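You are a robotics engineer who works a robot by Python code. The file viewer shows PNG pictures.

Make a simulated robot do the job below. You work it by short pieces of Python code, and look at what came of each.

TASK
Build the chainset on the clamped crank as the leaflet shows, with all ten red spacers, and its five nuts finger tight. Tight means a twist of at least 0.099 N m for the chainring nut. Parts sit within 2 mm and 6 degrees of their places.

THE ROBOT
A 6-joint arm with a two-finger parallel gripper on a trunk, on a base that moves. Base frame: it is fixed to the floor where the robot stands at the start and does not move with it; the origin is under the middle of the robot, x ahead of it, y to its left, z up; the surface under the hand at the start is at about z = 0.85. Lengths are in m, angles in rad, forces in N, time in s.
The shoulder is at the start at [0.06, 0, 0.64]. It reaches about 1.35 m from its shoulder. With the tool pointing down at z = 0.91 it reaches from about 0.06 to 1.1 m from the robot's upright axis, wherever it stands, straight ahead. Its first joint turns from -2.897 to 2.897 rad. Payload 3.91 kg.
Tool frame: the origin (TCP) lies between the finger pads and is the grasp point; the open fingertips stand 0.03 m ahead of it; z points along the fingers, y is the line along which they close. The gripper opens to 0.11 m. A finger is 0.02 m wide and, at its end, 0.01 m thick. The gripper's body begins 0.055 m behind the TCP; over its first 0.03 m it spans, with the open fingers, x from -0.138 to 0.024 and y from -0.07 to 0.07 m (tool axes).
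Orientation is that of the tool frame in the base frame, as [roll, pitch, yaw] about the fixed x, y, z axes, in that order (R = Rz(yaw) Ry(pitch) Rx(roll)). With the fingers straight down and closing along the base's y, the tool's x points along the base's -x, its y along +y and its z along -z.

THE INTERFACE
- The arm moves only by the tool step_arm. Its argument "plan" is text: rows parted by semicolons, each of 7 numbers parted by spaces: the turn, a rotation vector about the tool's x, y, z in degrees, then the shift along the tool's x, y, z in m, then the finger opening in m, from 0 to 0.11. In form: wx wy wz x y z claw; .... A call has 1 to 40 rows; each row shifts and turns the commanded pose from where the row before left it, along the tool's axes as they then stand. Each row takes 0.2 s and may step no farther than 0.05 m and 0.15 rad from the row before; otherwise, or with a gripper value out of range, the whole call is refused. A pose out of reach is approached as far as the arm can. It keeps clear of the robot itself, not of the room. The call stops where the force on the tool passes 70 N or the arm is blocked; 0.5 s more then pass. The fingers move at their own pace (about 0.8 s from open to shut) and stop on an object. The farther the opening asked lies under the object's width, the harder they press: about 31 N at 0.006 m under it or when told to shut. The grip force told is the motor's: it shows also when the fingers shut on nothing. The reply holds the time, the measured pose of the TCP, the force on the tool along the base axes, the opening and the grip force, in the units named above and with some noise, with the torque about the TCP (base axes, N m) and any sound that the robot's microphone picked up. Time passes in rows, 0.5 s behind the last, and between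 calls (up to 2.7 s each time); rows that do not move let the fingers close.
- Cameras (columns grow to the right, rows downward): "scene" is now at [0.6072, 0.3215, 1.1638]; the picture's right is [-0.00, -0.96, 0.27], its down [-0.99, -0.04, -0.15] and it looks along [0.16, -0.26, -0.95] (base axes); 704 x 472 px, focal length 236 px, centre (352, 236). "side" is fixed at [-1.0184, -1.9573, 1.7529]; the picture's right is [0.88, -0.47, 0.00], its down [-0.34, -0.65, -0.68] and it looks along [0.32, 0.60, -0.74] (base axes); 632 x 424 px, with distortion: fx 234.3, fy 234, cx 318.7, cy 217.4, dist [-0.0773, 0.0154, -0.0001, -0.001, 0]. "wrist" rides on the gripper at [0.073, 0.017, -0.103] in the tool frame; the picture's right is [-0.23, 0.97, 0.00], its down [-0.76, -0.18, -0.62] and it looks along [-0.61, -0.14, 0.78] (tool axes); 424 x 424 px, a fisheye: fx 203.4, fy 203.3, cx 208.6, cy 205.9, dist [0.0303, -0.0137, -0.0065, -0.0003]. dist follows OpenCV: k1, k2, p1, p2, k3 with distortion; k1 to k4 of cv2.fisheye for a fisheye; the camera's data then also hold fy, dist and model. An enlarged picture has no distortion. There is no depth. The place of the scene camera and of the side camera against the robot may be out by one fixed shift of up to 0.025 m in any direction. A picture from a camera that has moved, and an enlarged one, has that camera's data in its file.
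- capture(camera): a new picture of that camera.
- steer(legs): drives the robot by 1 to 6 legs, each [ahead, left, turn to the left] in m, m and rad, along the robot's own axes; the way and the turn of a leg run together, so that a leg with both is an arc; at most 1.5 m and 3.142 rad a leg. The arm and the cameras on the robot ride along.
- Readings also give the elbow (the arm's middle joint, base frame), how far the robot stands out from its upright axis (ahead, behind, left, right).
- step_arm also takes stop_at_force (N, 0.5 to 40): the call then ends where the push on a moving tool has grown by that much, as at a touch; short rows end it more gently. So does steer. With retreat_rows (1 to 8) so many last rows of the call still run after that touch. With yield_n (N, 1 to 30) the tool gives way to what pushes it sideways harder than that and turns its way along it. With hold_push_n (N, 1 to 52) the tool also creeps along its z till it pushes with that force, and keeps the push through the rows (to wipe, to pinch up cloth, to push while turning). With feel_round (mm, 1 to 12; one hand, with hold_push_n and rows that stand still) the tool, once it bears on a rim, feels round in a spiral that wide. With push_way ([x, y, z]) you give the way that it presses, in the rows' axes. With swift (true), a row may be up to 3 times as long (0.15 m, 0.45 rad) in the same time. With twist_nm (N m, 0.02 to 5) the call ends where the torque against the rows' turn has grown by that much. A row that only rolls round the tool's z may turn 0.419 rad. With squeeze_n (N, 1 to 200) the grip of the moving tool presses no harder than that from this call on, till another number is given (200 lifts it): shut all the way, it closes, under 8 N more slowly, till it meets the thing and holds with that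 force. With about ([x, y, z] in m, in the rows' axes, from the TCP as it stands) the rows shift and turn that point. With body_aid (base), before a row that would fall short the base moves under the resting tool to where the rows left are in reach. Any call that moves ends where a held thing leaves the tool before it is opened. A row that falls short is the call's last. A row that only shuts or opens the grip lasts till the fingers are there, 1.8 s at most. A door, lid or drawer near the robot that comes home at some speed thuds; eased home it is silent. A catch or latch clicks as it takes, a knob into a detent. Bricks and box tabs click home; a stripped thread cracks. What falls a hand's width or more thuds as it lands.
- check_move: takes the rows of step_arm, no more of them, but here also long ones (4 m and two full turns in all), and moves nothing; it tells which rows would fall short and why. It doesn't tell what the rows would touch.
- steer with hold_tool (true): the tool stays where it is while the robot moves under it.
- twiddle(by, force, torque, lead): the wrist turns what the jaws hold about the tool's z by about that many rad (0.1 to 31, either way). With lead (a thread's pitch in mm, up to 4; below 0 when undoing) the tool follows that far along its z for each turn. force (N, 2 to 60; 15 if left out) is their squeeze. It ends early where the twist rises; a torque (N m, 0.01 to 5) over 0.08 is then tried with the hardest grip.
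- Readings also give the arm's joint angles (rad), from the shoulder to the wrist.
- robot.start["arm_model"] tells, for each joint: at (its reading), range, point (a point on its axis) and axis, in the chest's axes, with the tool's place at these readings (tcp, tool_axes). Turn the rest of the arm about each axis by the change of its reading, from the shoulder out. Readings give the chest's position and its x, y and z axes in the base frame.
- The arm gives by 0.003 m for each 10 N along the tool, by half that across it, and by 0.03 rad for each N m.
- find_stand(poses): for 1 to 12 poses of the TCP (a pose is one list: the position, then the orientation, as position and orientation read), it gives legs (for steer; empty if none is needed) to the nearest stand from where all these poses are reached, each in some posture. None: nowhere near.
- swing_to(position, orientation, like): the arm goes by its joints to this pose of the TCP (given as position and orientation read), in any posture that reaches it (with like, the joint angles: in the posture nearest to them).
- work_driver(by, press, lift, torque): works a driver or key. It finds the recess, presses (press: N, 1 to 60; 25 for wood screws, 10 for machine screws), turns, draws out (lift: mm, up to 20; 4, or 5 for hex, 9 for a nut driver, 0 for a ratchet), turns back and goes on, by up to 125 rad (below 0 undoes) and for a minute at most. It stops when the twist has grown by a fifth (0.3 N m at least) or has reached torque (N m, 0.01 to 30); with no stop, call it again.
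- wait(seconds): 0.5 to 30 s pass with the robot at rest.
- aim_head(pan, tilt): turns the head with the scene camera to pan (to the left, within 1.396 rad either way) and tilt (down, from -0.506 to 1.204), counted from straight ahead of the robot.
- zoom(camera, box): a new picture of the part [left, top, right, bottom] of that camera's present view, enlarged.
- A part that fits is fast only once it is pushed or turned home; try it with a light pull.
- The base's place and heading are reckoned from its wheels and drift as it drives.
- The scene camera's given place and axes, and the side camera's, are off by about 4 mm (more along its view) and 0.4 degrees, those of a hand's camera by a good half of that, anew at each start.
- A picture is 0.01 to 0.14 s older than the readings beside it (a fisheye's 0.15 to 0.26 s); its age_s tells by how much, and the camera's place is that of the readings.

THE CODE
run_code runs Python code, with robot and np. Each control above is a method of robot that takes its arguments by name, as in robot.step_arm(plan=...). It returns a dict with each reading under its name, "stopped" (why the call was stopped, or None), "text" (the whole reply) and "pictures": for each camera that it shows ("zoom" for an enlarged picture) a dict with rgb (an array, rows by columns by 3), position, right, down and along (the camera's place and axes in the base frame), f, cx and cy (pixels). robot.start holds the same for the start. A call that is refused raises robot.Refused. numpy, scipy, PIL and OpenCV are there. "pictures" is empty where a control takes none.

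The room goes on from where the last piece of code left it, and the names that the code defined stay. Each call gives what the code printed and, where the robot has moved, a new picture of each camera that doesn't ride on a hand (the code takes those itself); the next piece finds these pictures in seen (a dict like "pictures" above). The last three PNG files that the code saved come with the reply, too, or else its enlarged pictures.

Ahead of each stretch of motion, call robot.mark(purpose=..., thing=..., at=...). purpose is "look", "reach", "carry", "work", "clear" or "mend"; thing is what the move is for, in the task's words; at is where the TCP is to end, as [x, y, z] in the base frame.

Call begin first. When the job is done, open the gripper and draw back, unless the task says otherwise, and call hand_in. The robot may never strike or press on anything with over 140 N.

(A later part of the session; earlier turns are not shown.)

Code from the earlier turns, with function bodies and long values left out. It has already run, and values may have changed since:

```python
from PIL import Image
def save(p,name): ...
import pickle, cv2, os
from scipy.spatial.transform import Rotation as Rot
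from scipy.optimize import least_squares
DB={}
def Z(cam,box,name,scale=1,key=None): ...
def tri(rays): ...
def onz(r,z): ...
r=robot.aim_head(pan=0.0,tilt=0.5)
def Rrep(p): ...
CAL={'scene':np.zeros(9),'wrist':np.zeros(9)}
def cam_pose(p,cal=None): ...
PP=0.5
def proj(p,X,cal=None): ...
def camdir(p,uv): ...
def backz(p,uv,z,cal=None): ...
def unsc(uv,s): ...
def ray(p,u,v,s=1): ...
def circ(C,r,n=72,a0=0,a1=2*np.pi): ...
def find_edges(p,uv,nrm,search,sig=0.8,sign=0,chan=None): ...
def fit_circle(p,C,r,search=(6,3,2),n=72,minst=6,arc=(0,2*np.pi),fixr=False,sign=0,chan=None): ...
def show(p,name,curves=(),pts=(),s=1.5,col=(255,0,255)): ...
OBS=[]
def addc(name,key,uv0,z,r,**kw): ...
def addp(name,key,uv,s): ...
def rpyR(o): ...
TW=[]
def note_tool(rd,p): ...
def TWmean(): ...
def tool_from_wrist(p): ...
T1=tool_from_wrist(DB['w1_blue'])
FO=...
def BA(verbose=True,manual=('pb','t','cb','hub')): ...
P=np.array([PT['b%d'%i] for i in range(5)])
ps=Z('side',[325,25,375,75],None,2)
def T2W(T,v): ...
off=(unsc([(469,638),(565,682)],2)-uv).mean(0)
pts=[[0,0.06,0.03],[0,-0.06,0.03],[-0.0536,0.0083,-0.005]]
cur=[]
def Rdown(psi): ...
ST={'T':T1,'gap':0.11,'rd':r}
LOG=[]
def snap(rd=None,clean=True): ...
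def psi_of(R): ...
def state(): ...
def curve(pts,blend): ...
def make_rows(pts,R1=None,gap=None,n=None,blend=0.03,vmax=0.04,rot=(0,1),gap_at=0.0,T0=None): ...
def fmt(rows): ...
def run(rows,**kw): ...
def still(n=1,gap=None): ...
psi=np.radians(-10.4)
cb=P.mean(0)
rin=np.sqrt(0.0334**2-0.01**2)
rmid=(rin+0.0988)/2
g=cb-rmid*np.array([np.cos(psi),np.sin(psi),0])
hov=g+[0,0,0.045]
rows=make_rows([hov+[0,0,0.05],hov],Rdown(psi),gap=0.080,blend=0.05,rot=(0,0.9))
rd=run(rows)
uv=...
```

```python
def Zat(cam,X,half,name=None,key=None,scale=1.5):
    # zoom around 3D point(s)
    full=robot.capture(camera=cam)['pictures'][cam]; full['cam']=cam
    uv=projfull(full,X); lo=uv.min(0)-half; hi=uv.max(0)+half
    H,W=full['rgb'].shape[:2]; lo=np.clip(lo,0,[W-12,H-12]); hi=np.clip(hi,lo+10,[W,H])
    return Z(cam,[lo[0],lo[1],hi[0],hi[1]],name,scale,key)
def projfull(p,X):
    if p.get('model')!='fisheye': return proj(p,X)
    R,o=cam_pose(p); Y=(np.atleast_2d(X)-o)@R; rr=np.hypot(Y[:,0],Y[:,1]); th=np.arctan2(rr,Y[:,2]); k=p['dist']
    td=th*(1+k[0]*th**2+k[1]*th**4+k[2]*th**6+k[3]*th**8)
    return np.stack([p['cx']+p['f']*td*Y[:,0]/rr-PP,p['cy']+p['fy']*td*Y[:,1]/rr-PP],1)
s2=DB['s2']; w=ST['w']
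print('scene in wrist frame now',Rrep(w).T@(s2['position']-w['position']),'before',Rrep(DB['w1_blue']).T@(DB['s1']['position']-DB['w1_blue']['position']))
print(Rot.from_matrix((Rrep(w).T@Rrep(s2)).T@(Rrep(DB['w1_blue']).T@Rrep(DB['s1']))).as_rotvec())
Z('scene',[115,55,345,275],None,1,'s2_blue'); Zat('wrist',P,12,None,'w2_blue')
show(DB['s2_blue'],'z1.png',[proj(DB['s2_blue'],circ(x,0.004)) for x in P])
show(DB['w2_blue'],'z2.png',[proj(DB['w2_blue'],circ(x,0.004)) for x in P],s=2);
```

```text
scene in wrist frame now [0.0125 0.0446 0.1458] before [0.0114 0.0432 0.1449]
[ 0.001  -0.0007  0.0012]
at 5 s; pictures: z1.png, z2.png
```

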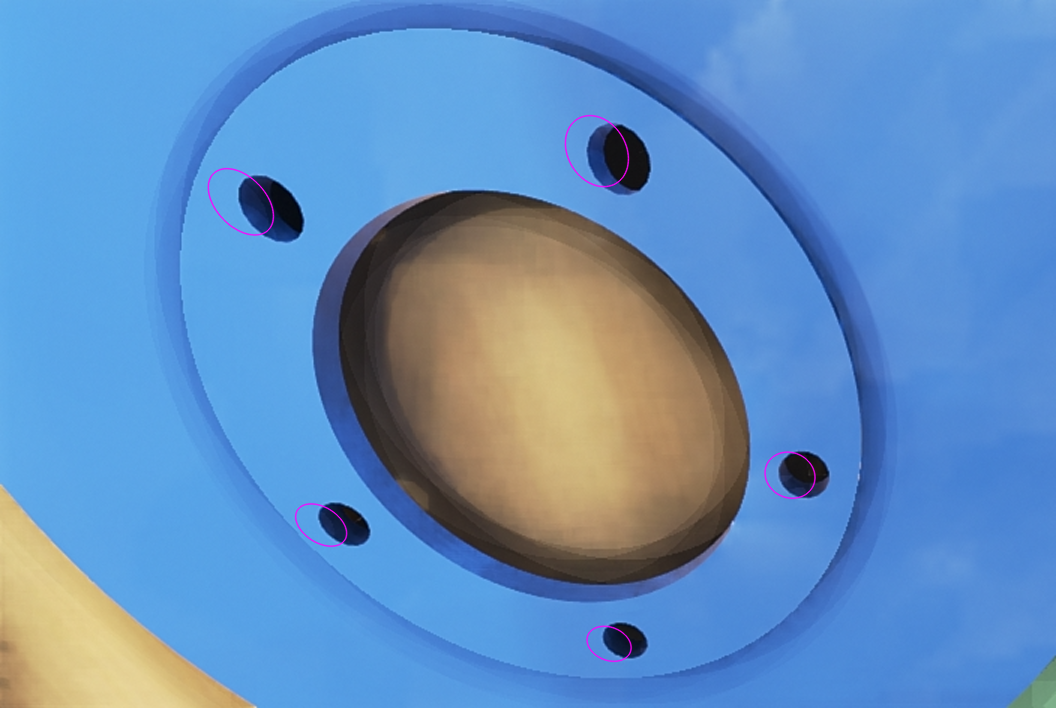

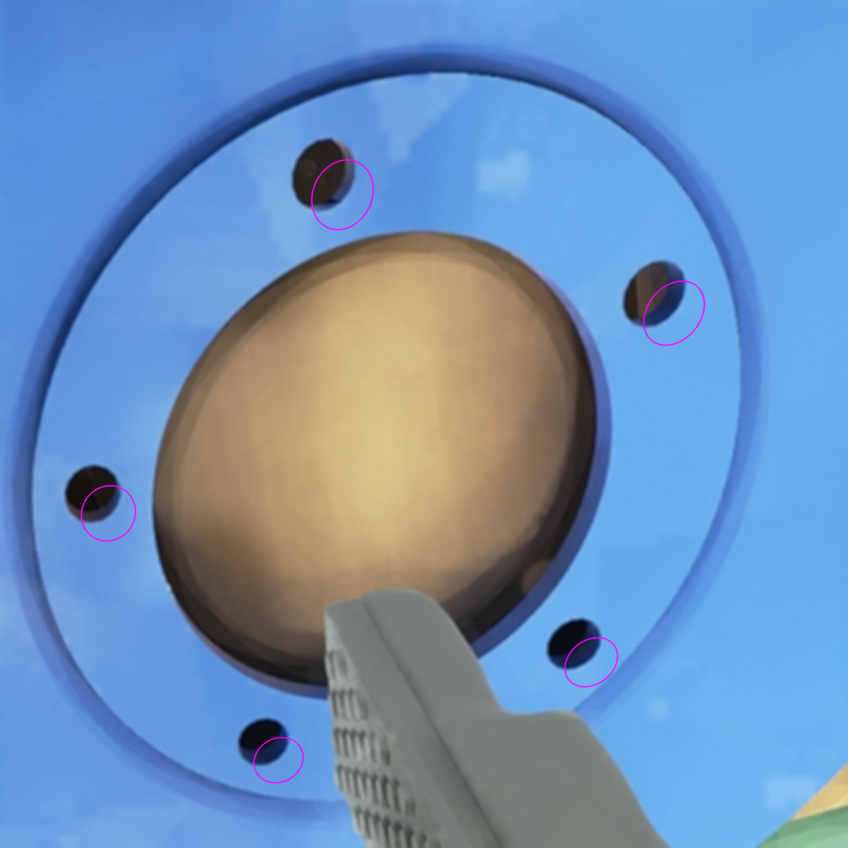

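```python
for i,q in enumerate([(344,524),(271,208),(619,159),(804,474),(625,640)]): addc('b%d'%i,'s2_blue',unsc(q,1.5),0.882,0.004)
for i,q in enumerate([(654,292),(574,643),(263,741),(93,493),(323,174)]): addc('b%d'%i,'w2_blue',unsc(q,2),0.882,0.004)
cal,PT=BA()
Tn=ST['T']
for c in (CAL,cal):
    R,o=cam_pose(DB['s1_blue'],c); print('scene in tool',T1[0].T@(o-T1[1]))
    R,o=cam_pose(DB['s2_blue'],c); print('scene in tool',Tn[0].T@(o-Tn[1]))
print([b for a,b in TW])
```

```text
b0 s2_blue [0.5796 0.4463 0.882 ] 0.00399 0.06 1.0
b1 s2_blue [0.5708 0.3985 0.882 ] 0.00401 0.1 1.0
b2 s2_blue [0.5226 0.392  0.882 ] 0.00402 0.11 0.96
b3 s2_blue [0.5016 0.4359 0.882 ] 0.00399 0.06 1.0
b4 s2_blue [0.5368 0.4694 0.882 ] 0.00397 0.05 1.0
b0 w2_blue [0.5809 0.4498 0.882 ] 0.00402 0.06 1.0
b1 w2_blue [0.5719 0.4014 0.882 ] 0.00398 0.04 1.0
b2 w2_blue [0.5232 0.3951 0.882 ] 0.00397 0.05 1.0
b3 w2_blue [0.5021 0.4395 0.882 ] 0.004 0.06 1.0
b4 w2_blue [0.5377 0.4733 0.882 ] 0.00402 0.09 0.92
{'scene': array([ 0.0068, -0.0053,  0.0057, -0.001 , -0.0003, -0.0044,  0.001 ,  0.0075, -0.0143]), 'wrist': array([ 0.0069,  0.    , -0.0017,  0.0011,  0.0039, -0.0031,  0.    ,  0.    ,  0.    ])} [-0.0004  0.0007 -0.    ] 
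sd [0.0006 0.0009 0.0003 0.0002 0.0002 0.0002 0.0002 0.0002 0.0006 0.0013 0.0011 0.0009 0.0004 0.0005 0.0005 0.0002 0.0003 0.0005]
b0 s0_blue [ 0.1 -0.1]; b1 s0_blue [-0.   0.2]; b2 s0_blue [-0.1  0.1]; b3 s0_blue [-0.1 -0.1]; b4 s0_blue [ 0.1 -0.3]; b0 w0_blue [0.1 0.1]; b1 w0_blue [0. 0.]; b2 w0_blue [-0.  -0.2]; b3 w0_blue [-0.  -0.2]; b4 w0_blue [ 0.1 -0.2]; b0 w1_blue [0.  0.2]; b1 w1_blue [-0.1  0.2]; b2 w1_blue [-0.1  0. ]; b3 w1_blue [-0.1 -0.1]; b4 w1_blue [-0. -0.]; b0 s1_blue [-0.4 -0. ]; b1 s1_blue [-0.1 -0.1]; b2 s1_blue [-0.  0.]; b3 s1_blue [0.  0.3]; b4 s1_blue [-0.3  0.3]; pb0 s0_crank [-0.   0.4]; pb0 w0_crank [ 0.3 -0.5]; t3 s0_crank [-1.4 -0. ]; t3 w0_crank [-0.4  0.4]; t2 s0_crank [-0.7  0.2]; t2 w0_crank [-1.   3.9]; cb0 s0_crank [ 0.5 -0.2]; cb0 w0_crank [ 0.5 -1.4]; cb1 s0_crank [ 0.1 -0. ]; cb1 w0_crank [ 0.1 -0.1]; hub s0_crank [-0.6  0.1]; hub w0_crank [-0.9  0.9]; pb0 s1_crank [ 0.4 -0.6]; t3 s1_crank [0.2 0.2]; t4 s1_crank [-0.1 -0.1]; t4 s0_crank [0.1 0. ]; pb0 w1_fr [ 0.1 -1. ]; b0 s2_blue [ 0.1 -0.3]; b1 s2_blue [ 0.3 -0.2]; b2 s2_blue [-0.  0.]; b3 s2_blue [-0.1  0.2]; b4 s2_blue [-0.2  0.1]; b0 w2_blue [-0.3  0. ]; b1 w2_blue [ 0.2 -0.1]; b2 w2_blue [0.5 0. ]; b3 w2_blue [0.4 0.1]; b4 w2_blue [0.  0.2]; f w1_fr [-0.4 -1.4]; f w1_fr [-2.5 -3.2]; f w1_fl [-8.3  0.6]; f w1_fl [-7.5 -3.2]; f s1_fl [ 2.4 -4.6]; f s1_fl [5.3 0. ]; f s1_fr [19.1  0.3]; f s1_fr [12.8  1.3]; 
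b0 [0.5848 0.4494 0.8774]
b1 [0.5756 0.3995 0.8774]
b2 [0.5253 0.3928 0.8774]
b3 [0.5034 0.4387 0.8773]
b4 [0.5402 0.4736 0.8774]
cb0 [ 0.5836 -0.0331  0.8884]
cb1 [ 0.6353 -0.0255  0.8893]
hub [0.5922 0.0995 0.9011]
pb0 [0.5531 0.1424 0.8588]
t2 [0.5721 0.0625 0.9244]
t3 [0.5498 0.1067 0.9229]
t4 [0.5868 0.1405 0.9219]
scene in tool [-0.0536  0.0083 -0.005 ]
scene in tool [-0.0479  0.0019 -0.0047]
scene in tool [-0.0538  0.0089 -0.0053]
scene in tool [-0.0474  0.0026 -0.0049]
[array([ 0.0731,  0.0173, -0.102 ]), array([ 0.0733,  0.0172, -0.102 ]), array([ 0.0751,  0.0159, -0.1017])]
at 5 s; pictures: none, as the robot has not moved
```

```python
s0=DB['s0']
print('leaflet foot',backz(s0,[(415,111),(500,117),(597,122)],0.85))
print('table back',backz(s0,[(355,0),(395,8),(438,15)],0.85))
print('tray',backz(s0,[(487,120),(590,122),(614,213),(503,222)],0.875))
print('board',backz(s0,[(549,228),(632,220),(655,305),(572,326)],0.857))
print('rings',backz(s0,[(184,126),(348,152),(450,152)],0.878))
# tall things on the next table, by scene + side
ps=Z('side',[385,75,485,142],'z1.png',2,'side1')
print('stem',ray(s0,640,186))
```

```text
leaflet foot [[ 0.8651  0.1416  0.85  ]
 [ 0.8864 -0.0318  0.85  ]
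 [ 0.923  -0.294   0.85  ]]
table back [[1.0464 0.2405 0.85  ]
 [1.0554 0.1692 0.85  ]
 [1.0696 0.0836 0.85  ]]
tray [[ 0.8527  0.0259  0.875 ]
 [ 0.8933 -0.2221  0.875 ]
 [ 0.7139 -0.2408  0.875 ]
 [ 0.6834  0.0168  0.875 ]]
board [[ 0.6831 -0.102   0.857 ]
 [ 0.7097 -0.3276  0.857 ]
 [ 0.5457 -0.344   0.857 ]
 [ 0.521  -0.1213  0.857 ]]
rings [[0.7677 0.4457 0.878 ]
 [0.7627 0.2604 0.878 ]
 [0.7842 0.1044 0.878 ]]
stem (array([0.6061, 0.3311, 1.1529]), array([ 0.2276, -0.8983, -0.3759]))
at 5 s; pictures: z1.png
```

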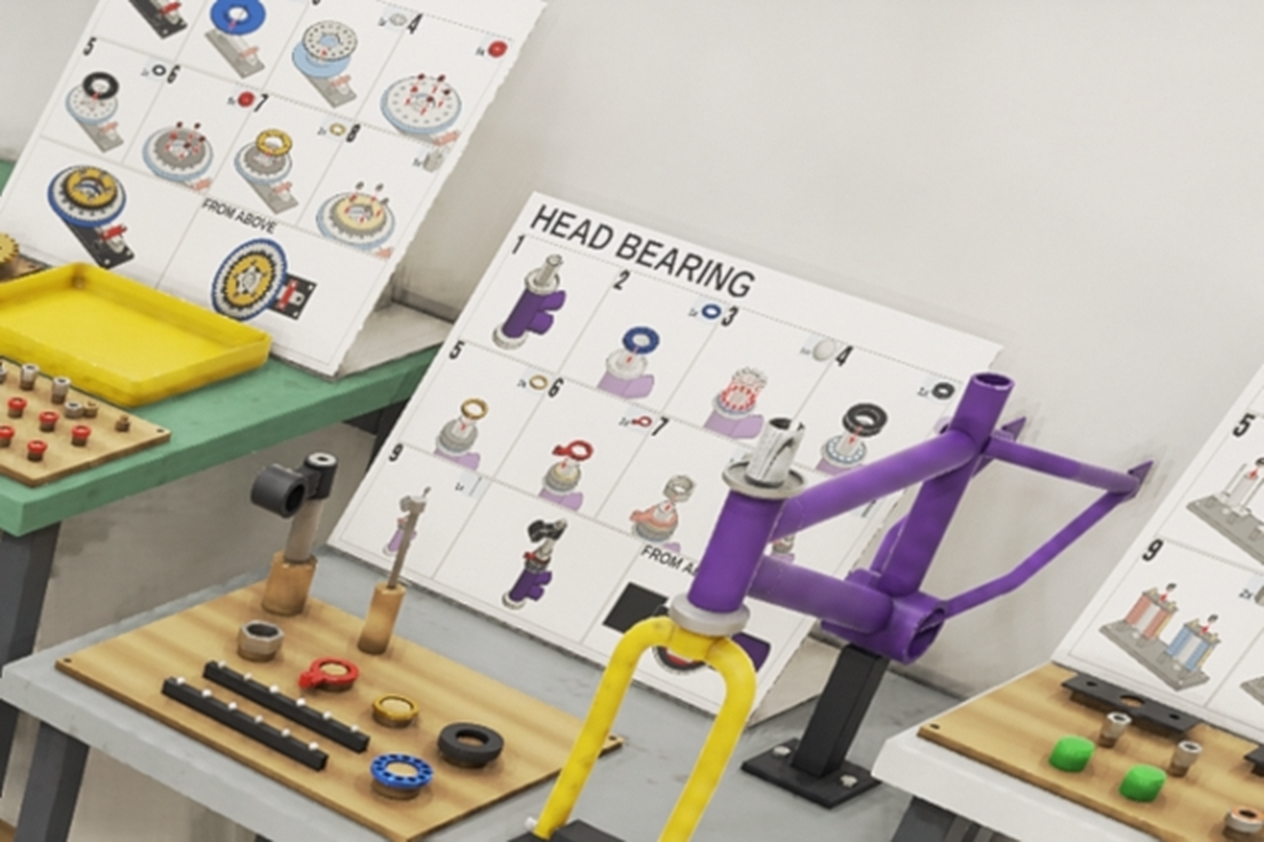

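```python
import itertools
def boxpts(xs,ys,zs,n=4):
    return np.array(list(itertools.product(np.linspace(*xs,n),np.linspace(*ys,n),np.linspace(*zs,n))))
def hand_pts(gap):
    h=gap/2
    return {'fingers':np.vstack([boxpts((-.01,.01),(h,h+.01),(-.055,.03)),boxpts((-.01,.01),(-h-.01,-h),(-.055,.03))]),
     'body':boxpts((-.03,.03),(-.08,.08),(-.13,-.045)),'wcam':boxpts((.03,.112),(-.025,.06),(-.16,-.07)),
     'head':boxpts((-.155,-.03),(-.045,.045),(-.17,-.03),6),'wrist':boxpts((-.07,.07),(-.07,.07),(-.28,-.14))}
def boxd(X,c,h,a=0):
    R=Rot.from_euler('z',a).as_matrix(); q=np.abs((X-np.array(c))@R)-np.array(h)
    return np.linalg.norm(np.clip(q,0,None),axis=1)+np.minimum(q.max(1),0)
A7=np.radians(7.6); nW=np.array([-np.sin(A7),np.cos(A7),0]); nB=np.array([np.cos(A7),np.sin(A7),0])
def obst(X):
    return {'wall':0.446-X@nW,'back':1.06-X@nB,'leaflet':boxd(X,(0.894+0.1,-0.076+0.013,1.0),(0.1,0.23,0.2),A7),
      'table':X[:,2]-0.85,'studs':boxd(X,(0.591,0.103,0.89),(0.047,0.047,0.039),A7),'tray':boxd(X,(0.786,-0.105,0.86),(0.09,0.135,0.022),A7)}
def poses(rows,T0=None):
    R,t=T0 or ST['T']; out=[]
    for r_ in rows:
        for k in range(2):
            out.append((R@Rot.from_rotvec(np.radians(r_[:3])*(k+1)/2).as_matrix(),t+R@r_[3:6]*(k+1)/2,r_[6]))
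        R,t=out[-1][:2]
    return out
def clear(rows,held=None,thr=0.04,T0=None):
    best={}
    for i,(R,t,gp) in enumerate(poses(rows,T0)):
        H=hand_pts(gp)
        if held is not None: H['held']=held
        for hn,Hp in H.items():
            for on,d in obst(t+Hp@R.T).items():
                m=d.min()
                if m<best.get((hn,on),(9,))[0]: best[(hn,on)]=(m,i//2)
    print('rows',len(rows),'clearance:',{'%s-%s'%k:(round(float(v[0]),3),v[1]) for k,v in best.items() if v[0]<thr})
    return best
psi=np.radians(61.6); cb=np.array([0.5440,0.4318,0.8817])
g=cb-rmid*np.array([np.cos(psi),np.sin(psi),0]); g[2]=0.873+0.03
hov=g+[0,0,0.04]; print(g,hov)
t0=ST['T'][1]
rows=make_rows([t0+[0.005,-0.04,0.0],hov+[0,0,0.03],hov],Rdown(psi),gap=0.080,blend=0.03,rot=(0.15,0.9))
clear(rows)
print([round(float((0.446-(t+hand_pts(0.08)['wcam']@R.T)@nW).min()),3) for R,t,_ in poses(rows)[1::2]])
print(robot.check_move(plan=fmt(rows))['text'])
```

```text
[0.5129 0.3743 0.903 ] [0.5129 0.3743 0.943 ]
rows 15 clearance: {'wcam-wall': (-0.03, 0), 'wrist-wall': (0.01, 0)}
[-0.03, -0.027, -0.021, -0.013, -0.005, -0.003, 0.001, 0.006, 0.011, 0.017, 0.023, 0.028, 0.028, 0.028, 0.028]
every row is in reach
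at 5 s; pictures: scene, side
```

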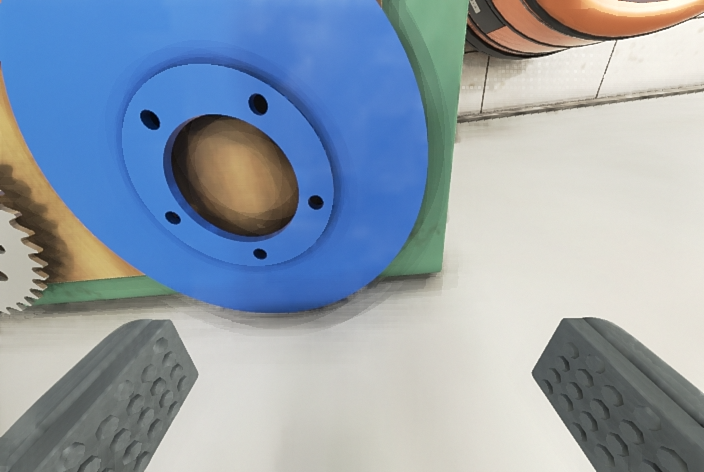

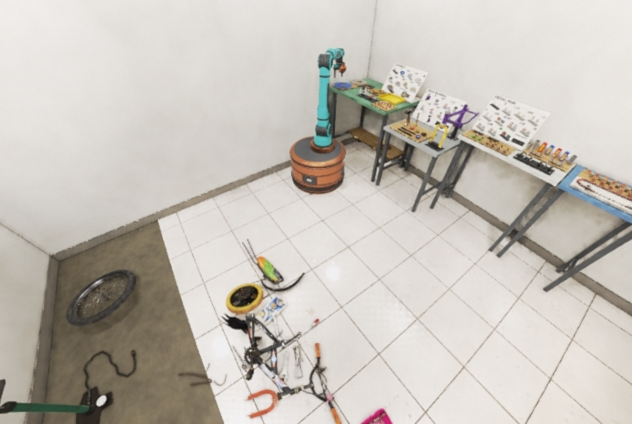

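```python
robot.mark(purpose='mend',thing='clear the wall and reach the blue guard from its free side',at=[float(v) for v in hov])
rd=run(rows); print(rd['position'],rd['orientation'],rd['stands out']); print([b for a,b in TW])
save(ST['w'],'w.png')
```

```text
t=9.1 TCP [0.5122 0.3728 0.9446] psi 61.71 zaxis [-0.005  -0.0154 -0.9999] gap 0.0799 grip 0.1 F [-0.3, -0.2, -0.1] M [0.01, 0.0, 0.03] stop None
   > stops so far: 1, the hardest at 108 N
[0.512, 0.3721, 0.9437] [-3.126, 0.004, 2.648] [0.626, 0.305, 0.449, 0.305]
[array([ 0.0731,  0.0173, -0.102 ]), array([ 0.0733,  0.0172, -0.102 ]), array([ 0.0751,  0.0159, -0.1017]), array([ 0.0739,  0.0178, -0.1032])]
at 9 s; pictures: scene, side, w.png
```

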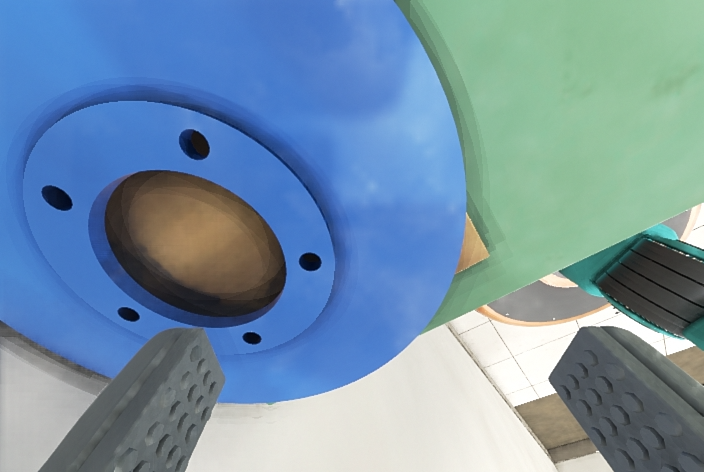

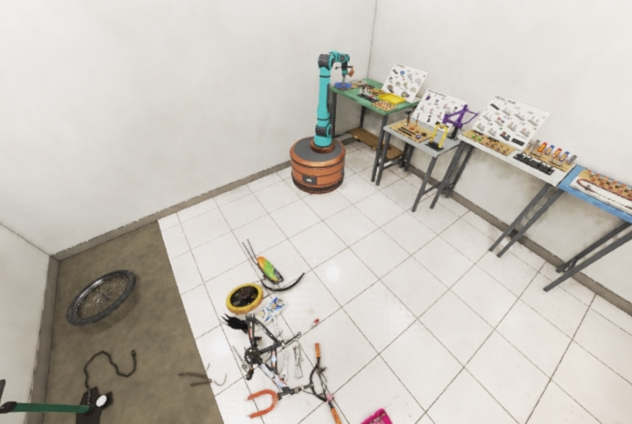

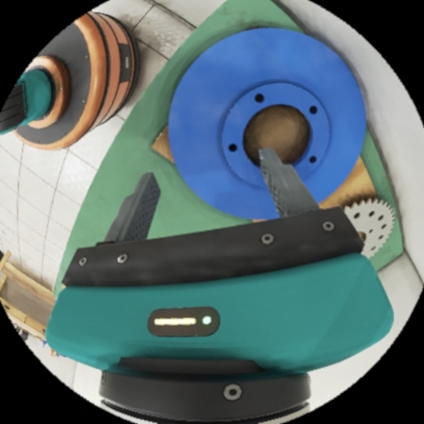

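```python
T3=ST['T']; rd3=rd
Z('scene',[15,100,345,360],None,1,'s3_blue'); Z('wrist',[215,80,335,200],None,1,'w3_blue')
Z('scene',[125,315,265,410],'z1.png',1.5,'s3_fl'); Z('scene',[520,315,660,410],'z2.png',1.5,'s3_fr')
Z('wrist',[120,162,170,212],None,1,'w3_fr'); Z('wrist',[245,140,295,190],None,1,'w3_fl')
Image.fromarray(np.hstack([show(DB['w3_fr'],None,s=2),show(DB['w3_fl'],None,s=2)])).save('z3.png')
DB['s3']=seen['scene'];DB['s3']['cam']='scene'
def f2z(full,pz,uv):
    d=camdir(full,uv); return np.stack([pz['cx']+pz['f']*d[:,0]/d[:,2]-PP,pz['cy']+pz['f']*d[:,1]/d[:,2]-PP],1)
for i,q in enumerate([(194,144),(310,261),(252,338),(128,314),(57,197)]):
    addc('b%d'%[0,1,2,3,4][i],'s3_blue',f2z(DB['s3'],DB['s3_blue'],q)[0],0.882,0.004)
for i in range(5):
    addc('b%d'%i,'w3_blue',proj(DB['w3_blue'],P[i]+[-0.0015,0.0034,0])[0],0.882,0.004,search=(9,3,2))
```

```text
b0 s3_blue [0.5739 0.3952 0.882 ] 0.00395 0.13 1.0
b1 s3_blue [0.5268 0.389  0.882 ] 0.00392 0.07 1.0
b2 s3_blue [0.5063 0.432  0.882 ] 0.00389 0.06 1.0
b3 s3_blue [0.5408 0.4648 0.882 ] 0.00391 0.07 1.0
b4 s3_blue [0.5826 0.442  0.882 ] 0.00394 0.11 1.0
b0 w3_blue [0.5809 0.4521 0.882 ] 0.00448 0.41 0.28
b1 w3_blue [0.5749 0.4013 0.882 ] 0.00333 0.34 0.5
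b2 w3_blue [0.5216 0.3926 0.882 ] 0.00394 0.05 1.0
b3 w3_blue [0.5005 0.4366 0.882 ] 0.00397 0.09 0.97
b4 w3_blue [0.5387 0.4748 0.882 ] 0.00446 0.45 0.26
at 9 s; pictures: z1.png, z2.png, z3.png
```

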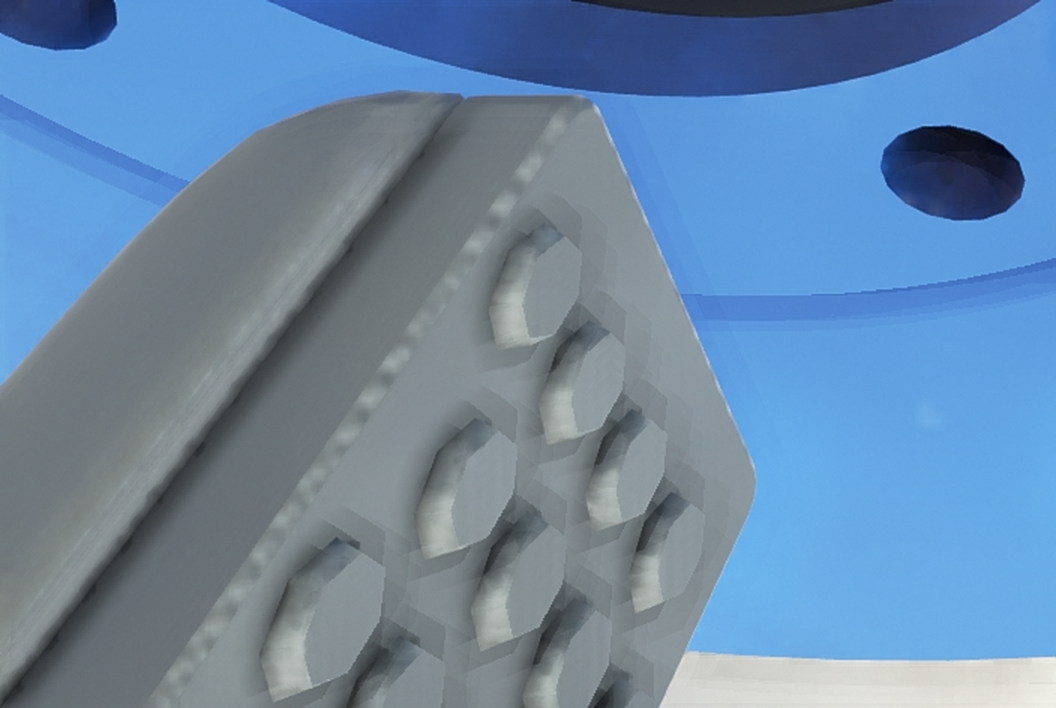

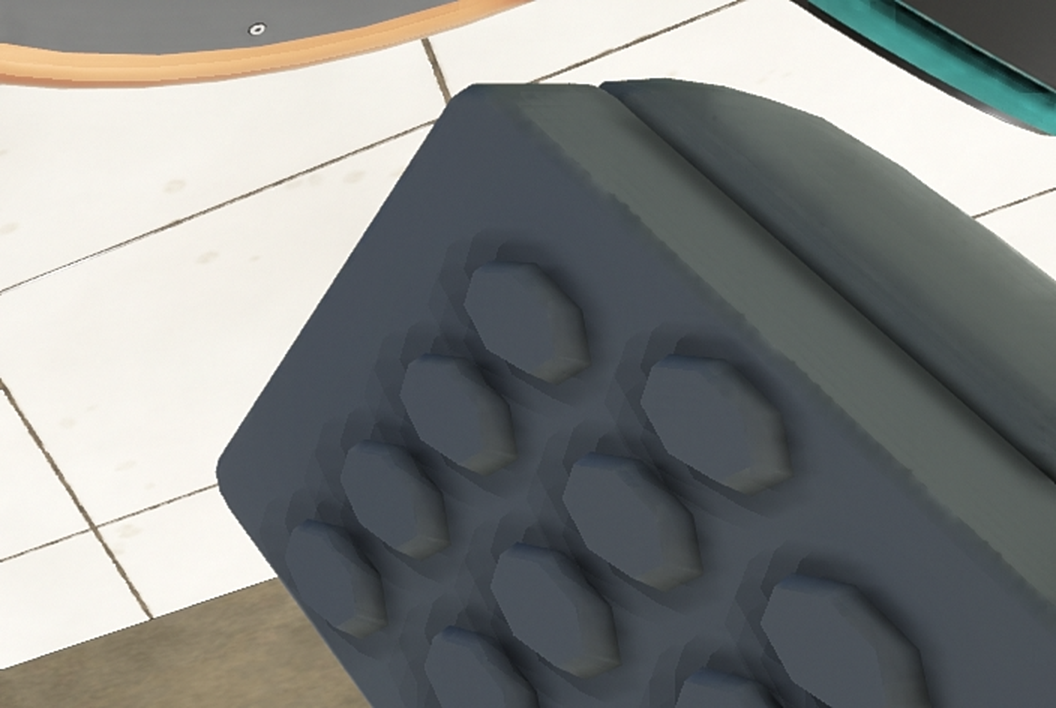

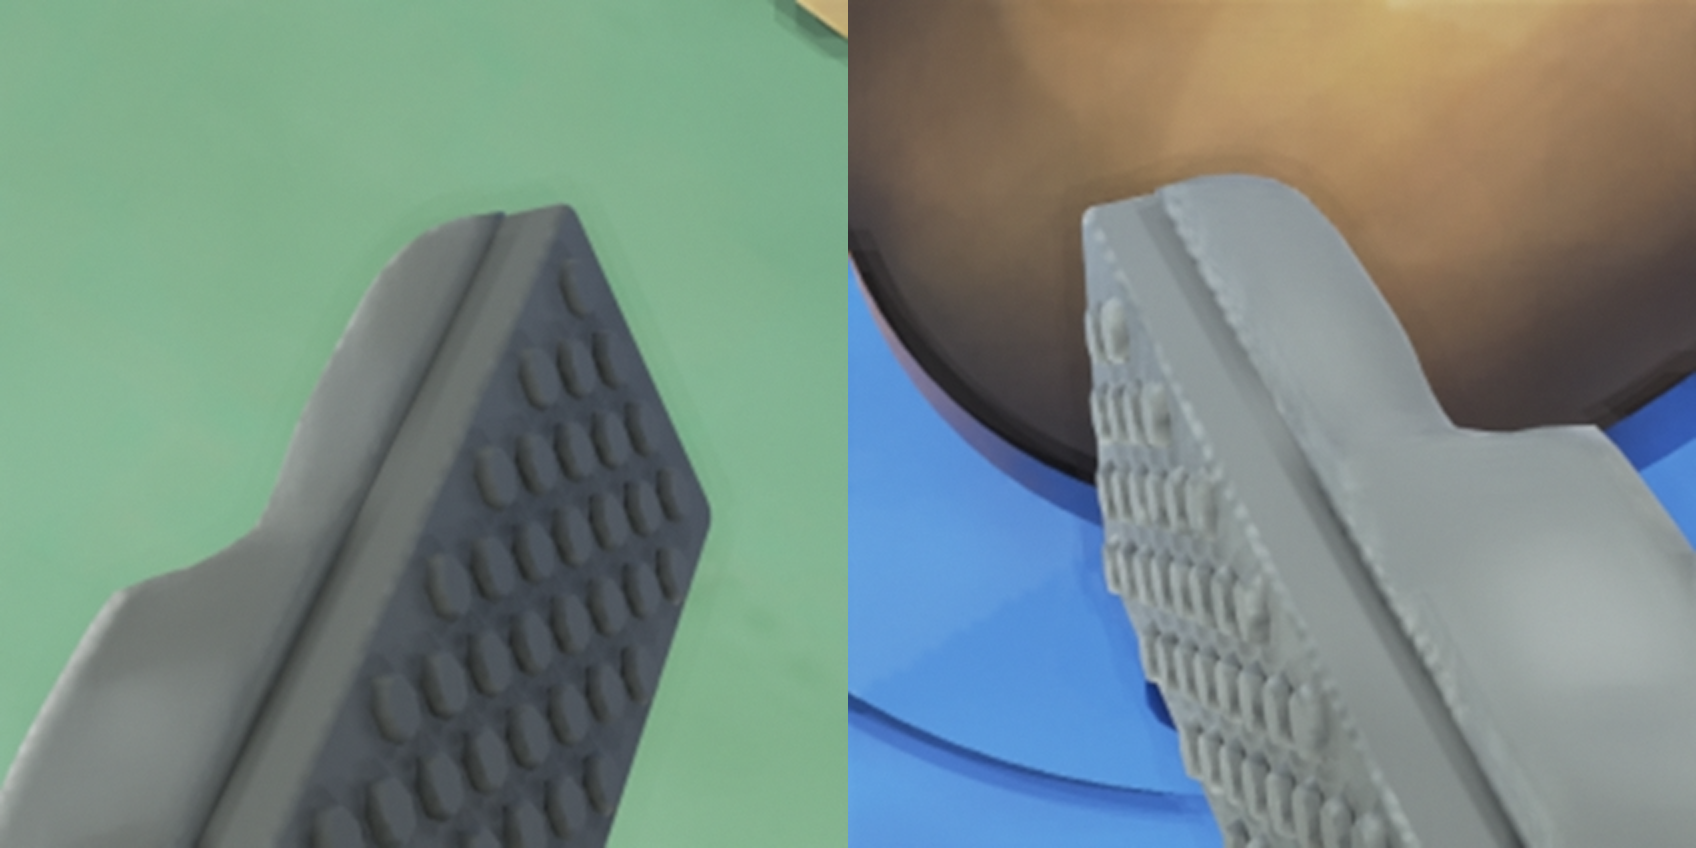

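```python
OBS=[o for o in OBS if o[1] not in('s3_blue','w3_blue')]
for i,q in enumerate([(194,144),(310,261),(252,338),(128,314),(57,197)]):
    addc('b%d'%[1,2,3,4,0][i],'s3_blue',f2z(DB['s3'],DB['s3_blue'],q)[0],0.882,0.004)
for i in range(5):
    addc('b%d'%i,'w3_blue',proj(DB['w3_blue'],P[i]+[-0.0038,0.001,0])[0],0.882,0.004,search=(5,3,2))
im=np.hstack([cv2.resize(DB['s2']['rgb'][300:400,130:230],None,fx=6,fy=6,interpolation=cv2.INTER_CUBIC),cv2.resize(DB['s2']['rgb'][300:400,510:610],None,fx=6,fy=6,interpolation=cv2.INTER_CUBIC)])
Image.fromarray(im).save('z1.png')
show(DB['w3_blue'],'z2.png',pts=[o[2] for o in OBS if o[1]=='w3_blue'],s=2);
```

```text
b1 s3_blue [0.5739 0.3952 0.882 ] 0.00395 0.13 1.0
b2 s3_blue [0.5268 0.389  0.882 ] 0.00392 0.07 1.0
b3 s3_blue [0.5063 0.432  0.882 ] 0.00389 0.06 1.0
b4 s3_blue [0.5408 0.4648 0.882 ] 0.00391 0.07 1.0
b0 s3_blue [0.5826 0.442  0.882 ] 0.00394 0.11 1.0
b0 w3_blue [0.5788 0.447  0.882 ] 0.00394 0.05 1.0
b1 w3_blue [0.5707 0.3989 0.882 ] 0.00319 0.2 0.49
b2 w3_blue [0.5216 0.3926 0.882 ] 0.00394 0.05 1.0
b3 w3_blue [0.5005 0.4366 0.882 ] 0.00397 0.09 0.97
b4 w3_blue [0.5359 0.4702 0.882 ] 0.00398 0.07 1.0
at 9 s; pictures: z1.png, z2.png
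```

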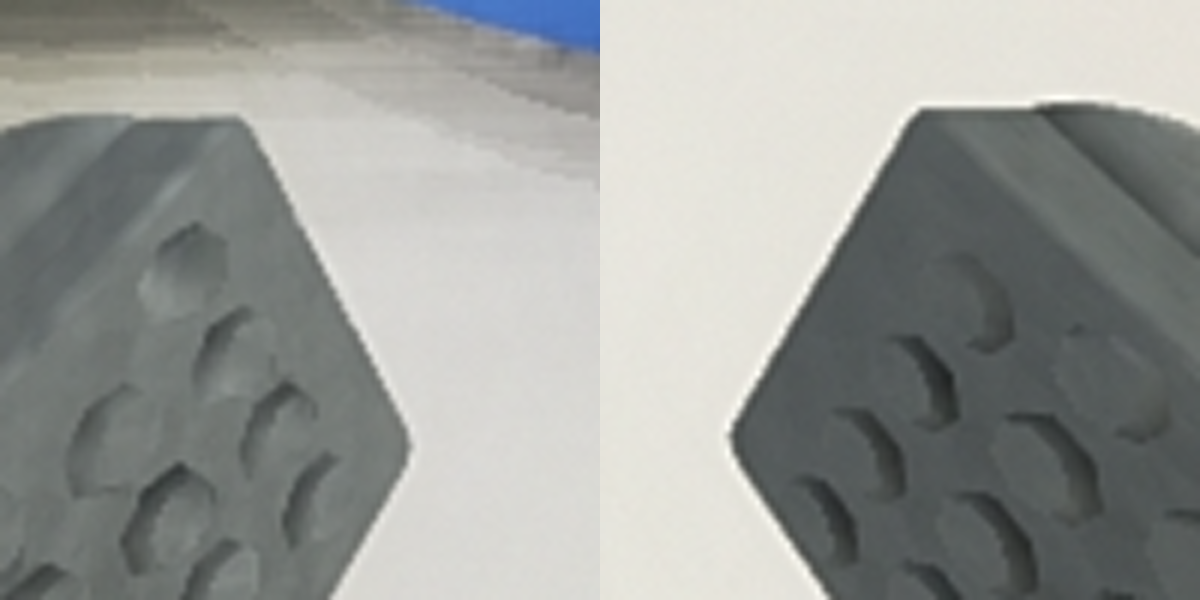

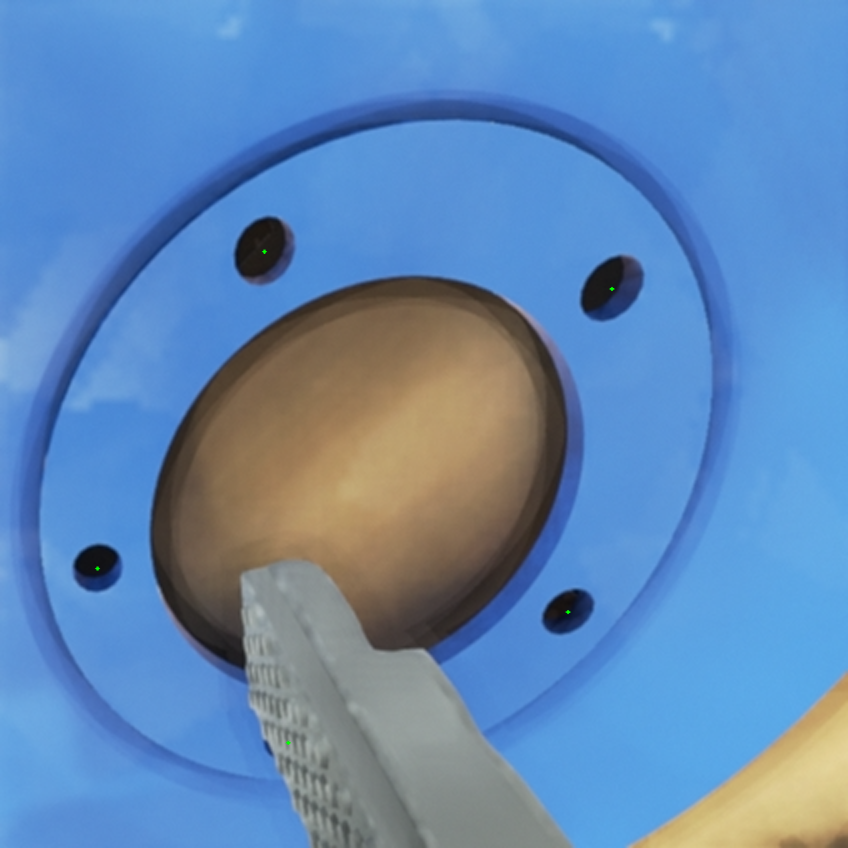

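```python
OBS=[o for o in OBS if not(o[0]=='b1' and o[1]=='w3_blue')]
FO=[(k,unsc(uv,s),sx,sy,0.1101,2.5) for k,uv,s,sx,sy in FO]
FO+=[('s3_fl',unsc((595,96),1.5),-1,1,0.0799,3),('s3_fl',unsc((759.6,482.5),1.5),1,1,0.0799,3),('s3_fr',unsc((462,84),1.5),-1,-1,0.0799,3),('s3_fr',unsc((207,474.7),1.5),1,-1,0.0799,3),
     ('w3_fr',unsc((571,203),2),1,-1,0.0799,2),('w3_fr',unsc((713,512),2),-1,-1,0.0799,2),('w3_fl',unsc((235,208),2),1,1,0.0799,2),
     ('s2',unsc((247,117),6)+[130,300],-1,1,0.0799,.6),('s2',unsc((416,447),6)+[130,300],1,1,0.0799,.6),('s2',unsc((917-600,107),6)+[510,300],-1,-1,0.0799,.6),('s2',unsc((725-600,437),6)+[510,300],1,-1,0.0799,.6)]
def Trd(rd): return rpyR(rd['orientation']),np.array(rd['position'],float)
STN={0:dict(rd=robot.start,w=DB['w0_blue'],s=DB['s0_blue']),1:dict(rd=r,w=DB['w1_blue'],s=DB['s1_blue']),
     2:dict(rd={'position':[0.4801,0.4331,0.9922],'orientation':[3.128,-0.062,1.59]},w=DB['w2_blue'],s=DB['s2_blue']),3:dict(rd=rd3,w=DB['w3_blue'],s=DB['s3_blue'])}
def stn_of(k): return int(k.split('_')[0][1:])
def pin(p,R,o,X):
    Y=(np.atleast_2d(X)-o)@R
    return np.stack([p['cx']+p['f']*Y[:,0]/Y[:,2]-PP,p['cy']+p.get('fy',p['f'])*Y[:,1]/Y[:,2]-PP],1)
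def ex(v): return Rot.from_rotvec(v).as_matrix()
R1_,t1_=Trd(r)
Rw0=R1_.T@cam_pose(DB['w1_blue'])[0]; tw0=R1_.T@(cam_pose(DB['w1_blue'])[1]-t1_)
Rs0=R1_.T@cam_pose(DB['s1_blue'])[0]; ts0=np.array([-0.0504,0.0004,-0.0157])
RS00,tS00=cam_pose(DB['s0_blue'])
def BA2(verbose=True,manual=('pb','t','cb','hub')):
    nm=sorted({o[0] for o in OBS if sum(q[0]==o[0] for q in OBS)>1}); ks=sorted(STN); K=len(ks)
    X0=np.array([PT[a] for a in nm])
    def unpack(x):
        rig=dict(Rw=Rw0@ex(x[:3]),tw=tw0+x[3:6],Rs=Rs0@ex(x[6:9]),ts=ts0+x[9:12],sh=x[12:15],RS0=RS00@ex(x[15:18]),tS0=tS00+x[18:21],fg=x[21:24])
        Ts={}
        for i,k in enumerate(ks):
            R,t=Trd(STN[k]['rd']); v=x[24+6*i:30+6*i]; Ts[k]=(ex(v[:3])@R,t+v[3:])
        return rig,Ts,x[24+6*K:].reshape(-1,3)
    def cam(rig,Ts,key):
        k=stn_of(key); R,t=Ts[k]
        if key[0]=='w': return R@rig['Rw'],t+R@rig['tw']
        if k==0: return rig['RS0'],rig['tS0']
        return R@rig['Rs'],t+R@rig['ts']+rig['sh']
    def res(x,detail=False):
        rig,Ts,X=unpack(x); out=[];det=[]; fg=rig['fg']
        for n,k,uv in OBS:
            if n in nm:
                e=pin(DB[k],*cam(rig,Ts,k),X[nm.index(n)])[0]-uv; out+=list(e/(0.8 if n.startswith(manual) else 0.3)); det.append((n,k,e))
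        for k,uv,sx,sy,gp,sg in FO:
            Xf=T2W(Ts[stn_of(k)],[sx*(0.01+fg[0]),sy*(gp/2+fg[1]),0.03+fg[2]])
            e=pin(DB[k],*cam(rig,Ts,k),Xf)[0]-uv; out+=list(e/sg); det.append(('f',k,e))
        out+=list(x[:3]/0.01)+list(x[3:6]/0.003)+list(x[6:9]/0.01)+list(x[9:12]/0.004)+list(x[12:15]/0.02)+list(x[15:18]/0.005)+list(x[18:21]/0.003)+list(fg/0.0005)
        for i,k in enumerate(ks):
            v=x[24+6*i:30+6*i]; out+=list(v[:3]/0.003)+list(v[3:]/(0.001 if k!=2 else 0.002))
        zb=np.array([X[i][2] for i,a in enumerate(nm) if a[0]=='b']); out+=list((zb-zb.mean())/0.0001)
        return det if detail else np.array(out)
    o=least_squares(res,np.r_[np.zeros(12),0.003,0.008,-0.011,np.zeros(9+6*K),X0.ravel()],x_scale=1e-3,loss='soft_l1')
    rig,Ts,X=unpack(o.x); sd=np.sqrt(np.diag(np.linalg.inv(o.jac.T@o.jac)))
    if verbose:
        print('x',o.x[:24],'\nsd',sd[:24]); print('tw',rig['tw'],'ts',rig['ts'],'sh',rig['sh'],'fg',rig['fg'])
        for i,k in enumerate(ks): print(k,'corr',o.x[24+6*i:30+6*i],'wrist rep-true',STN[k]['w']['position']-cam(rig,Ts,'w%d'%k)[1],Rot.from_matrix(cam(rig,Ts,'w%d'%k)[0].T@Rrep(STN[k]['w'])).as_rotvec(),'scene',STN[k]['s']['position']-cam(rig,Ts,'s%d'%k)[1])
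        for d in res(o.x,True):
            if np.abs(d[2]).max()>0.5: print(d[0],d[1],np.round(d[2],1),end='; ')
        print()
        for a,x in zip(nm,X): print(a,x)
    return rig,Ts,dict(zip(nm,X))
RIG,TS,PT2=BA2()
P2=np.array([PT2['b%d'%i] for i in range(5)]);print(P2.mean(0),np.linalg.norm(P2-P2.mean(0),axis=1))
```

```text
x [ 0.0043 -0.0038  0.0008  0.0001  0.001  -0.0024 -0.0018 -0.0012  0.0023 -0.0031  0.0014 -0.0011  0.0007  0.0064 -0.0115 -0.0009  0.0009  0.0016  0.0011
 -0.0004 -0.0001 -0.0005  0.0007  0.0001] 
sd [0.002  0.0011 0.0017 0.0005 0.0002 0.0008 0.002  0.0017 0.0012 0.0003 0.0002 0.0026 0.0002 0.0001 0.0026 0.0027 0.0018 0.0025 0.0012 0.0008 0.001  0.0001
 0.0002 0.0005]
tw [ 0.0718  0.0183 -0.106 ] ts [-0.0535  0.0018 -0.0168] sh [ 0.0007  0.0064 -0.0115] fg [-0.0005  0.0007  0.0001]
0 corr [-0.0001  0.0017  0.0014 -0.0002 -0.0003  0.    ] wrist rep-true [-0.0013 -0.0006 -0.0042] [-0.0065  0.0027  0.0014] scene [-0.     -0.0092  0.011 ]
1 corr [ 0.0003 -0.0005  0.0005 -0.0005  0.     -0.0004] wrist rep-true [-0.001  -0.0011 -0.0036] [-0.0053  0.0036  0.001 ] scene [-0.0033 -0.0078  0.0108]
2 corr [-0.0001  0.0016 -0.0005 -0.0006  0.0007 -0.0004] wrist rep-true [-0.002   0.0028 -0.0037] [-0.0052  0.0045  0.0023] scene [-0.0023 -0.0039  0.011 ]
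3 corr [ 0.0003 -0.0005 -0.0006  0.0009  0.0001  0.0006] wrist rep-true [-0.0029  0.0004 -0.0034] [-0.0039  0.0027 -0.0003] scene [-0.0038 -0.0072  0.0113]
t3 w0_crank [0.  0.8]; t2 s0_crank [-0.7  0.2]; t2 w0_crank [-1.   3.3]; cb0 s0_crank [ 0.6 -0.2]; cb0 w0_crank [ 0.6 -1.8]; hub w0_crank [-0.7  0.7]; t3 s1_crank [0.2 0.7]; f w1_fr [-1.9 -2.9]; f w1_fl [-4.2 -0. ]; f w1_fl [-3.3 -4.9]; f s1_fl [-2.1 -1. ]; f s1_fr [ 1.8 -0.1]; f s1_fr [ 0.9 -2.2]; f s3_fl [-4.8  0.7]; f s3_fl [-0.4  0.9]; f s3_fr [-2.7  0.4]; f s3_fr [-0.7  1.4]; f w3_fr [-0.5 -1.1]; f w3_fl [-6.6  0.8]; 
b0 [0.5847 0.448  0.8771]
b1 [0.5753 0.3982 0.8771]
b2 [0.5251 0.3917 0.8771]
b3 [0.5034 0.4375 0.8771]
b4 [0.5402 0.4723 0.8771]
cb0 [ 0.5823 -0.0334  0.8892]
cb1 [ 0.6338 -0.0258  0.8902]
hub [0.5912 0.0991 0.9016]
pb0 [0.5524 0.1418 0.8594]
t2 [0.571  0.0619 0.9246]
t3 [0.5491 0.1065 0.9238]
t4 [0.5859 0.1408 0.9233]
[0.5458 0.4295 0.8771] [0.0431 0.0431 0.0431 0.0431 0.0431]
at 9 s; pictures: none, as the robot has not moved
```

```python
print(ST['w']['position'],ST['w']['along'],ST['w']['age_s']); print(DB['w3_blue']['position'],DB['w3_blue']['along'])
c=robot.capture(camera='wrist'); print({k:v for k,v in c.items() if k!='pictures'}); print(c['pictures']['wrist']['position'],c['pictures']['wrist']['along'])
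for k in STN:
    w,s_=STN[k]['w'],STN[k]['s']; print(k,Rrep(w).T@(s_['position']-w['position']),Rot.from_matrix(Rrep(w).T@Rrep(s_)).as_rotvec())
print(rd3['text'])
am=robot.start['arm_model']
def FK(rd):
    q=np.array(rd['joint angles']); R=np.eye(3); t=np.zeros(3)
    for a0,qq,pt,ax in zip(am['at'],q,am['point'],am['axis']):
        ax=np.array(ax)
        if not ax.any(): continue
        Rj=ex(ax/np.linalg.norm(ax)*(qq-a0)); pt=np.array(pt); t=t+R@(pt-Rj@pt); R=R@Rj
    C=np.array(rd['chest axes']).T
    return C@R@np.array(am['tool_axes']).T, np.array(rd['chest position'])+C@(R@np.array(am['tcp'])+t)
print(FK(rd3),FK(robot.start))
```

```text
[0.4558 0.4244 1.0463] [ 0.4654 -0.4234 -0.7773] 0.172
[0.4558 0.4244 1.0463] [ 0.4654 -0.4234 -0.7773]
{'stopped': None, 'text': 'taken', 'taken': ''}
[0.4558 0.4244 1.0463] [ 0.4654 -0.4234 -0.7773]
0 [-0.0003  0.1111  0.1901] [-0.2219 -0.6781  2.734 ]
1 [0.0114 0.0432 0.1449] [ 0.0294 -1.6137  2.4268]
2 [0.0125 0.0446 0.1458] [ 0.0294 -1.6142  2.4248]
3 [0.0111 0.0454 0.146 ] [ 0.0315 -1.6128  2.4283]
time: 9.1
position: [0.512, 0.3721, 0.9437]
orientation: [-3.126, 0.004, 2.648]
ft_force: [-0.3, -0.2, -0.1]
wrist_torque: [0.01, 0.0, 0.03]
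finger_gap: 0.0799
grip_force: 0.1
joint angles: [-0.693, -0.007, 0.0, 1.81, -0.01, 1.347, 1.189]
elbow: [0.0922, 0.0283, 1.2325]
joints allow a turn about the tool's z of: [1.745, -4.189]
robot x, y, heading: [-0.0003, 0.003, -0.0]
stands out: [0.626, 0.305, 0.449, 0.305]
chest position: [0.0608, 0.002, 0.6391]
chest axes: [[1.0, 0.0, -0.0025], [0.0, 1.0, -0.0012], [0.0025, 0.0012, 1.0]]
head pan, tilt: [0.002, 0.499]
stops so far: 1, the hardest at 108 N
(array([[-0.8806,  0.474 , -0.0006],
       [ 0.4739,  0.8805, -0.013 ],
       [-0.0056, -0.0117, -0.9999]]), array([0.5096, 0.3725, 0.9467])) (array([[-1.    ,  0.    ,  0.0026],
       [ 0.    ,  1.    ,  0.0023],
       [-0.0026,  0.0023, -1.    ]]), array([0.4759, 0.3507, 1.1427]))
at 9 s; pictures: none, as the robot has not moved
```

```python
for k in (1,2,3):
    for nm_,T in (('read',Trd(STN[k]['rd'])),('fit ',TS[k])):
        R,t=T; w,s_=STN[k]['w'],STN[k]['s']
        print(k,nm_,'w',R.T@(w['position']-t),Rot.from_matrix(Rw0.T@R.T@Rrep(w)).as_rotvec(),'s',R.T@(s_['position']-t),Rot.from_matrix(Rs0.T@R.T@Rrep(s_)).as_rotvec())
```

```text
1 read w [ 0.0733  0.0172 -0.102 ] [-0.0013  0.0004  0.0017] s [-0.0504  0.0004 -0.0158] [-0.0071  0.0032 -0.0062]
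1 fit  w [ 0.0728  0.0172 -0.1024] [-0.0009 -0.0002  0.0018] s [-0.0508  0.0004 -0.0162] [-0.0076  0.0033 -0.0056]
2 read w [ 0.0751  0.0159 -0.1017] [-0.0013 -0.0009  0.0026] s [-0.0503 -0.0004 -0.0158] [-0.0083  0.0035 -0.0058]
2 fit  w [ 0.0744  0.0163 -0.1022] [-0.0009  0.0006  0.0031] s [-0.051   0.0002 -0.0162] [-0.0084  0.0024 -0.0071]
3 read w [ 0.0739  0.0178 -0.1032] [ 0.0003 -0.0011  0.0013] s [-0.0519  0.0001 -0.0173] [-0.0079  0.0022 -0.0052]
3 fit  w [ 0.0746  0.0173 -0.1026] [ 0.0005 -0.0011  0.0005] s [-0.0512 -0.0004 -0.0167] [-0.0081  0.0029 -0.0055]
at 9 s; pictures: none, as the robot has not moved
```

```python
def set_srep():
    global SREP
    ks=[k for k in TS if k>0]
    SREP=(Rot.from_matrix([TS[k][0].T@Rrep(STN[k]['s']) for k in ks]).mean().as_matrix(),np.mean([TS[k][0].T@(STN[k]['s']['position']-TS[k][1]) for k in ks],0))
set_srep()
def tool_from_scene(p):
    R=Rrep(p)@SREP[0].T; return R,p['position']-R@SREP[1]
for k in list(DB):
    if k[0] in 'sw' and k[1].isdigit(): DB[k]['T']=TS[stn_of(k)]; DB[k]['head0']=(k[:2]=='s0'); DB[k]['cam']='scene' if k[0]=='s' else 'wrist'
def cam_pose(p,cal=None):
    if p['cam']=='side': return Rrep(p),np.array(p['position'])
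    if p.get('head0'): return RIG['RS0'],RIG['tS0']
    R,t=p.get('T') or ST['T']
    if p['cam']=='wrist': return R@RIG['Rw'],t+R@RIG['tw']
    return R@RIG['Rs'],t+R@RIG['ts']+RIG['sh']
def Z(cam,box,name=None,scale=1,key=None):
    p=robot.zoom(camera=cam,box=[float(b) for b in box])['pictures']['zoom']; p['cam']=cam; p['box']=box; p['T']=ST['T']
    if name:
        im=Image.fromarray(p['rgb']); im.resize((int(im.width*scale),int(im.height*scale)),Image.LANCZOS).save(name)
    if key: DB[key]=p
    return p
def snap(rd=None):
    if rd is not None: ST['rd']=rd
    s_=robot.capture(camera='scene')['pictures']['scene']; s_['cam']='scene'
    w=robot.capture(camera='wrist')['pictures']['wrist']; w['cam']='wrist'
    ST['T']=tool_from_scene(s_); s_['T']=w['T']=ST['T']; ST['s']=s_; ST['w']=w; return ST['T']
def Zat(cam,X,half=6,name=None,key=None,scale=1.5):
    full=ST['s' if cam=='scene' else 'w']
    uv=projfull(full,X); lo=uv.min(0)-half; hi=uv.max(0)+half
    H,W=full['rgb'].shape[:2]; lo=np.clip(lo,0,[W-12,H-12]); hi=np.clip(hi,lo+10,[W,H])
    return Z(cam,[lo[0],lo[1],hi[0],hi[1]],name,scale,key)
snap(); print(ST['T'],TS[3]); ST['T']=TS[3]; ST['s']['T']=ST['w']['T']=TS[3]
cb=P2.mean(0)
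p=DB['s3_blue']
f=fit_circle(p,cb,0.034,search=(6,3,2)); print('hole',f['C'],f['r'],f['res'],f['inl']); rh=f['r']
f=fit_circle(p,cb,0.052,search=(6,3,2)); print('boss',f['C'],f['r'],f['res'],f['inl'])
for dz in (0.003,0.004,0.005):
    f=fit_circle(ST['s'],cb-[0,0,dz],0.1003,search=(8,3,2),n=144); f2=fit_circle(DB['s0'],cb-[0,0,dz],0.1003,search=(8,3,2),n=144); print(dz,f['C']-cb,f['r'],f['res'],f['inl'],f2['C']-cb,f2['r'])
show(p,'z1.png',[proj(p,circ(cb-[0,0,dz],rh)) for dz in (0,0.006,0.008)]);
```

```text
(array([[-0.8801,  0.4747, -0.0036],
       [ 0.4747,  0.88  , -0.0156],
       [-0.0042, -0.0154, -0.9999]]), array([0.5128, 0.3718, 0.9446])) (array([[-0.8804,  0.4743, -0.0034],
       [ 0.4743,  0.8802, -0.0153],
       [-0.0042, -0.0151, -0.9999]]), array([0.5129, 0.3722, 0.9443]))
hole [0.5458 0.4296 0.8771] 0.03397572330129151 0.07440616034131364 0.9861111111111112
boss [0.5458 0.4295 0.8771] 0.052032782724091696 0.1547039927757396 0.9027777777777778
0.003 [ 0.0002  0.0001 -0.003 ] 0.100121898611933 0.16568937539761575 0.4861111111111111 [ 0.0001 -0.0001 -0.003 ] 0.10023966218408557
0.004 [-0.      0.0011 -0.004 ] 0.10144314347459756 0.16571018372029936 0.4861111111111111 [-0.0001  0.0003 -0.004 ] 0.10059855473648859
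0.005 [-0.0002  0.0021 -0.005 ] 0.10276525693717672 0.16614621547675879 0.4861111111111111 [-0.0004  0.0006 -0.005 ] 0.10095829377305715
at 9 s; pictures: z1.png
```

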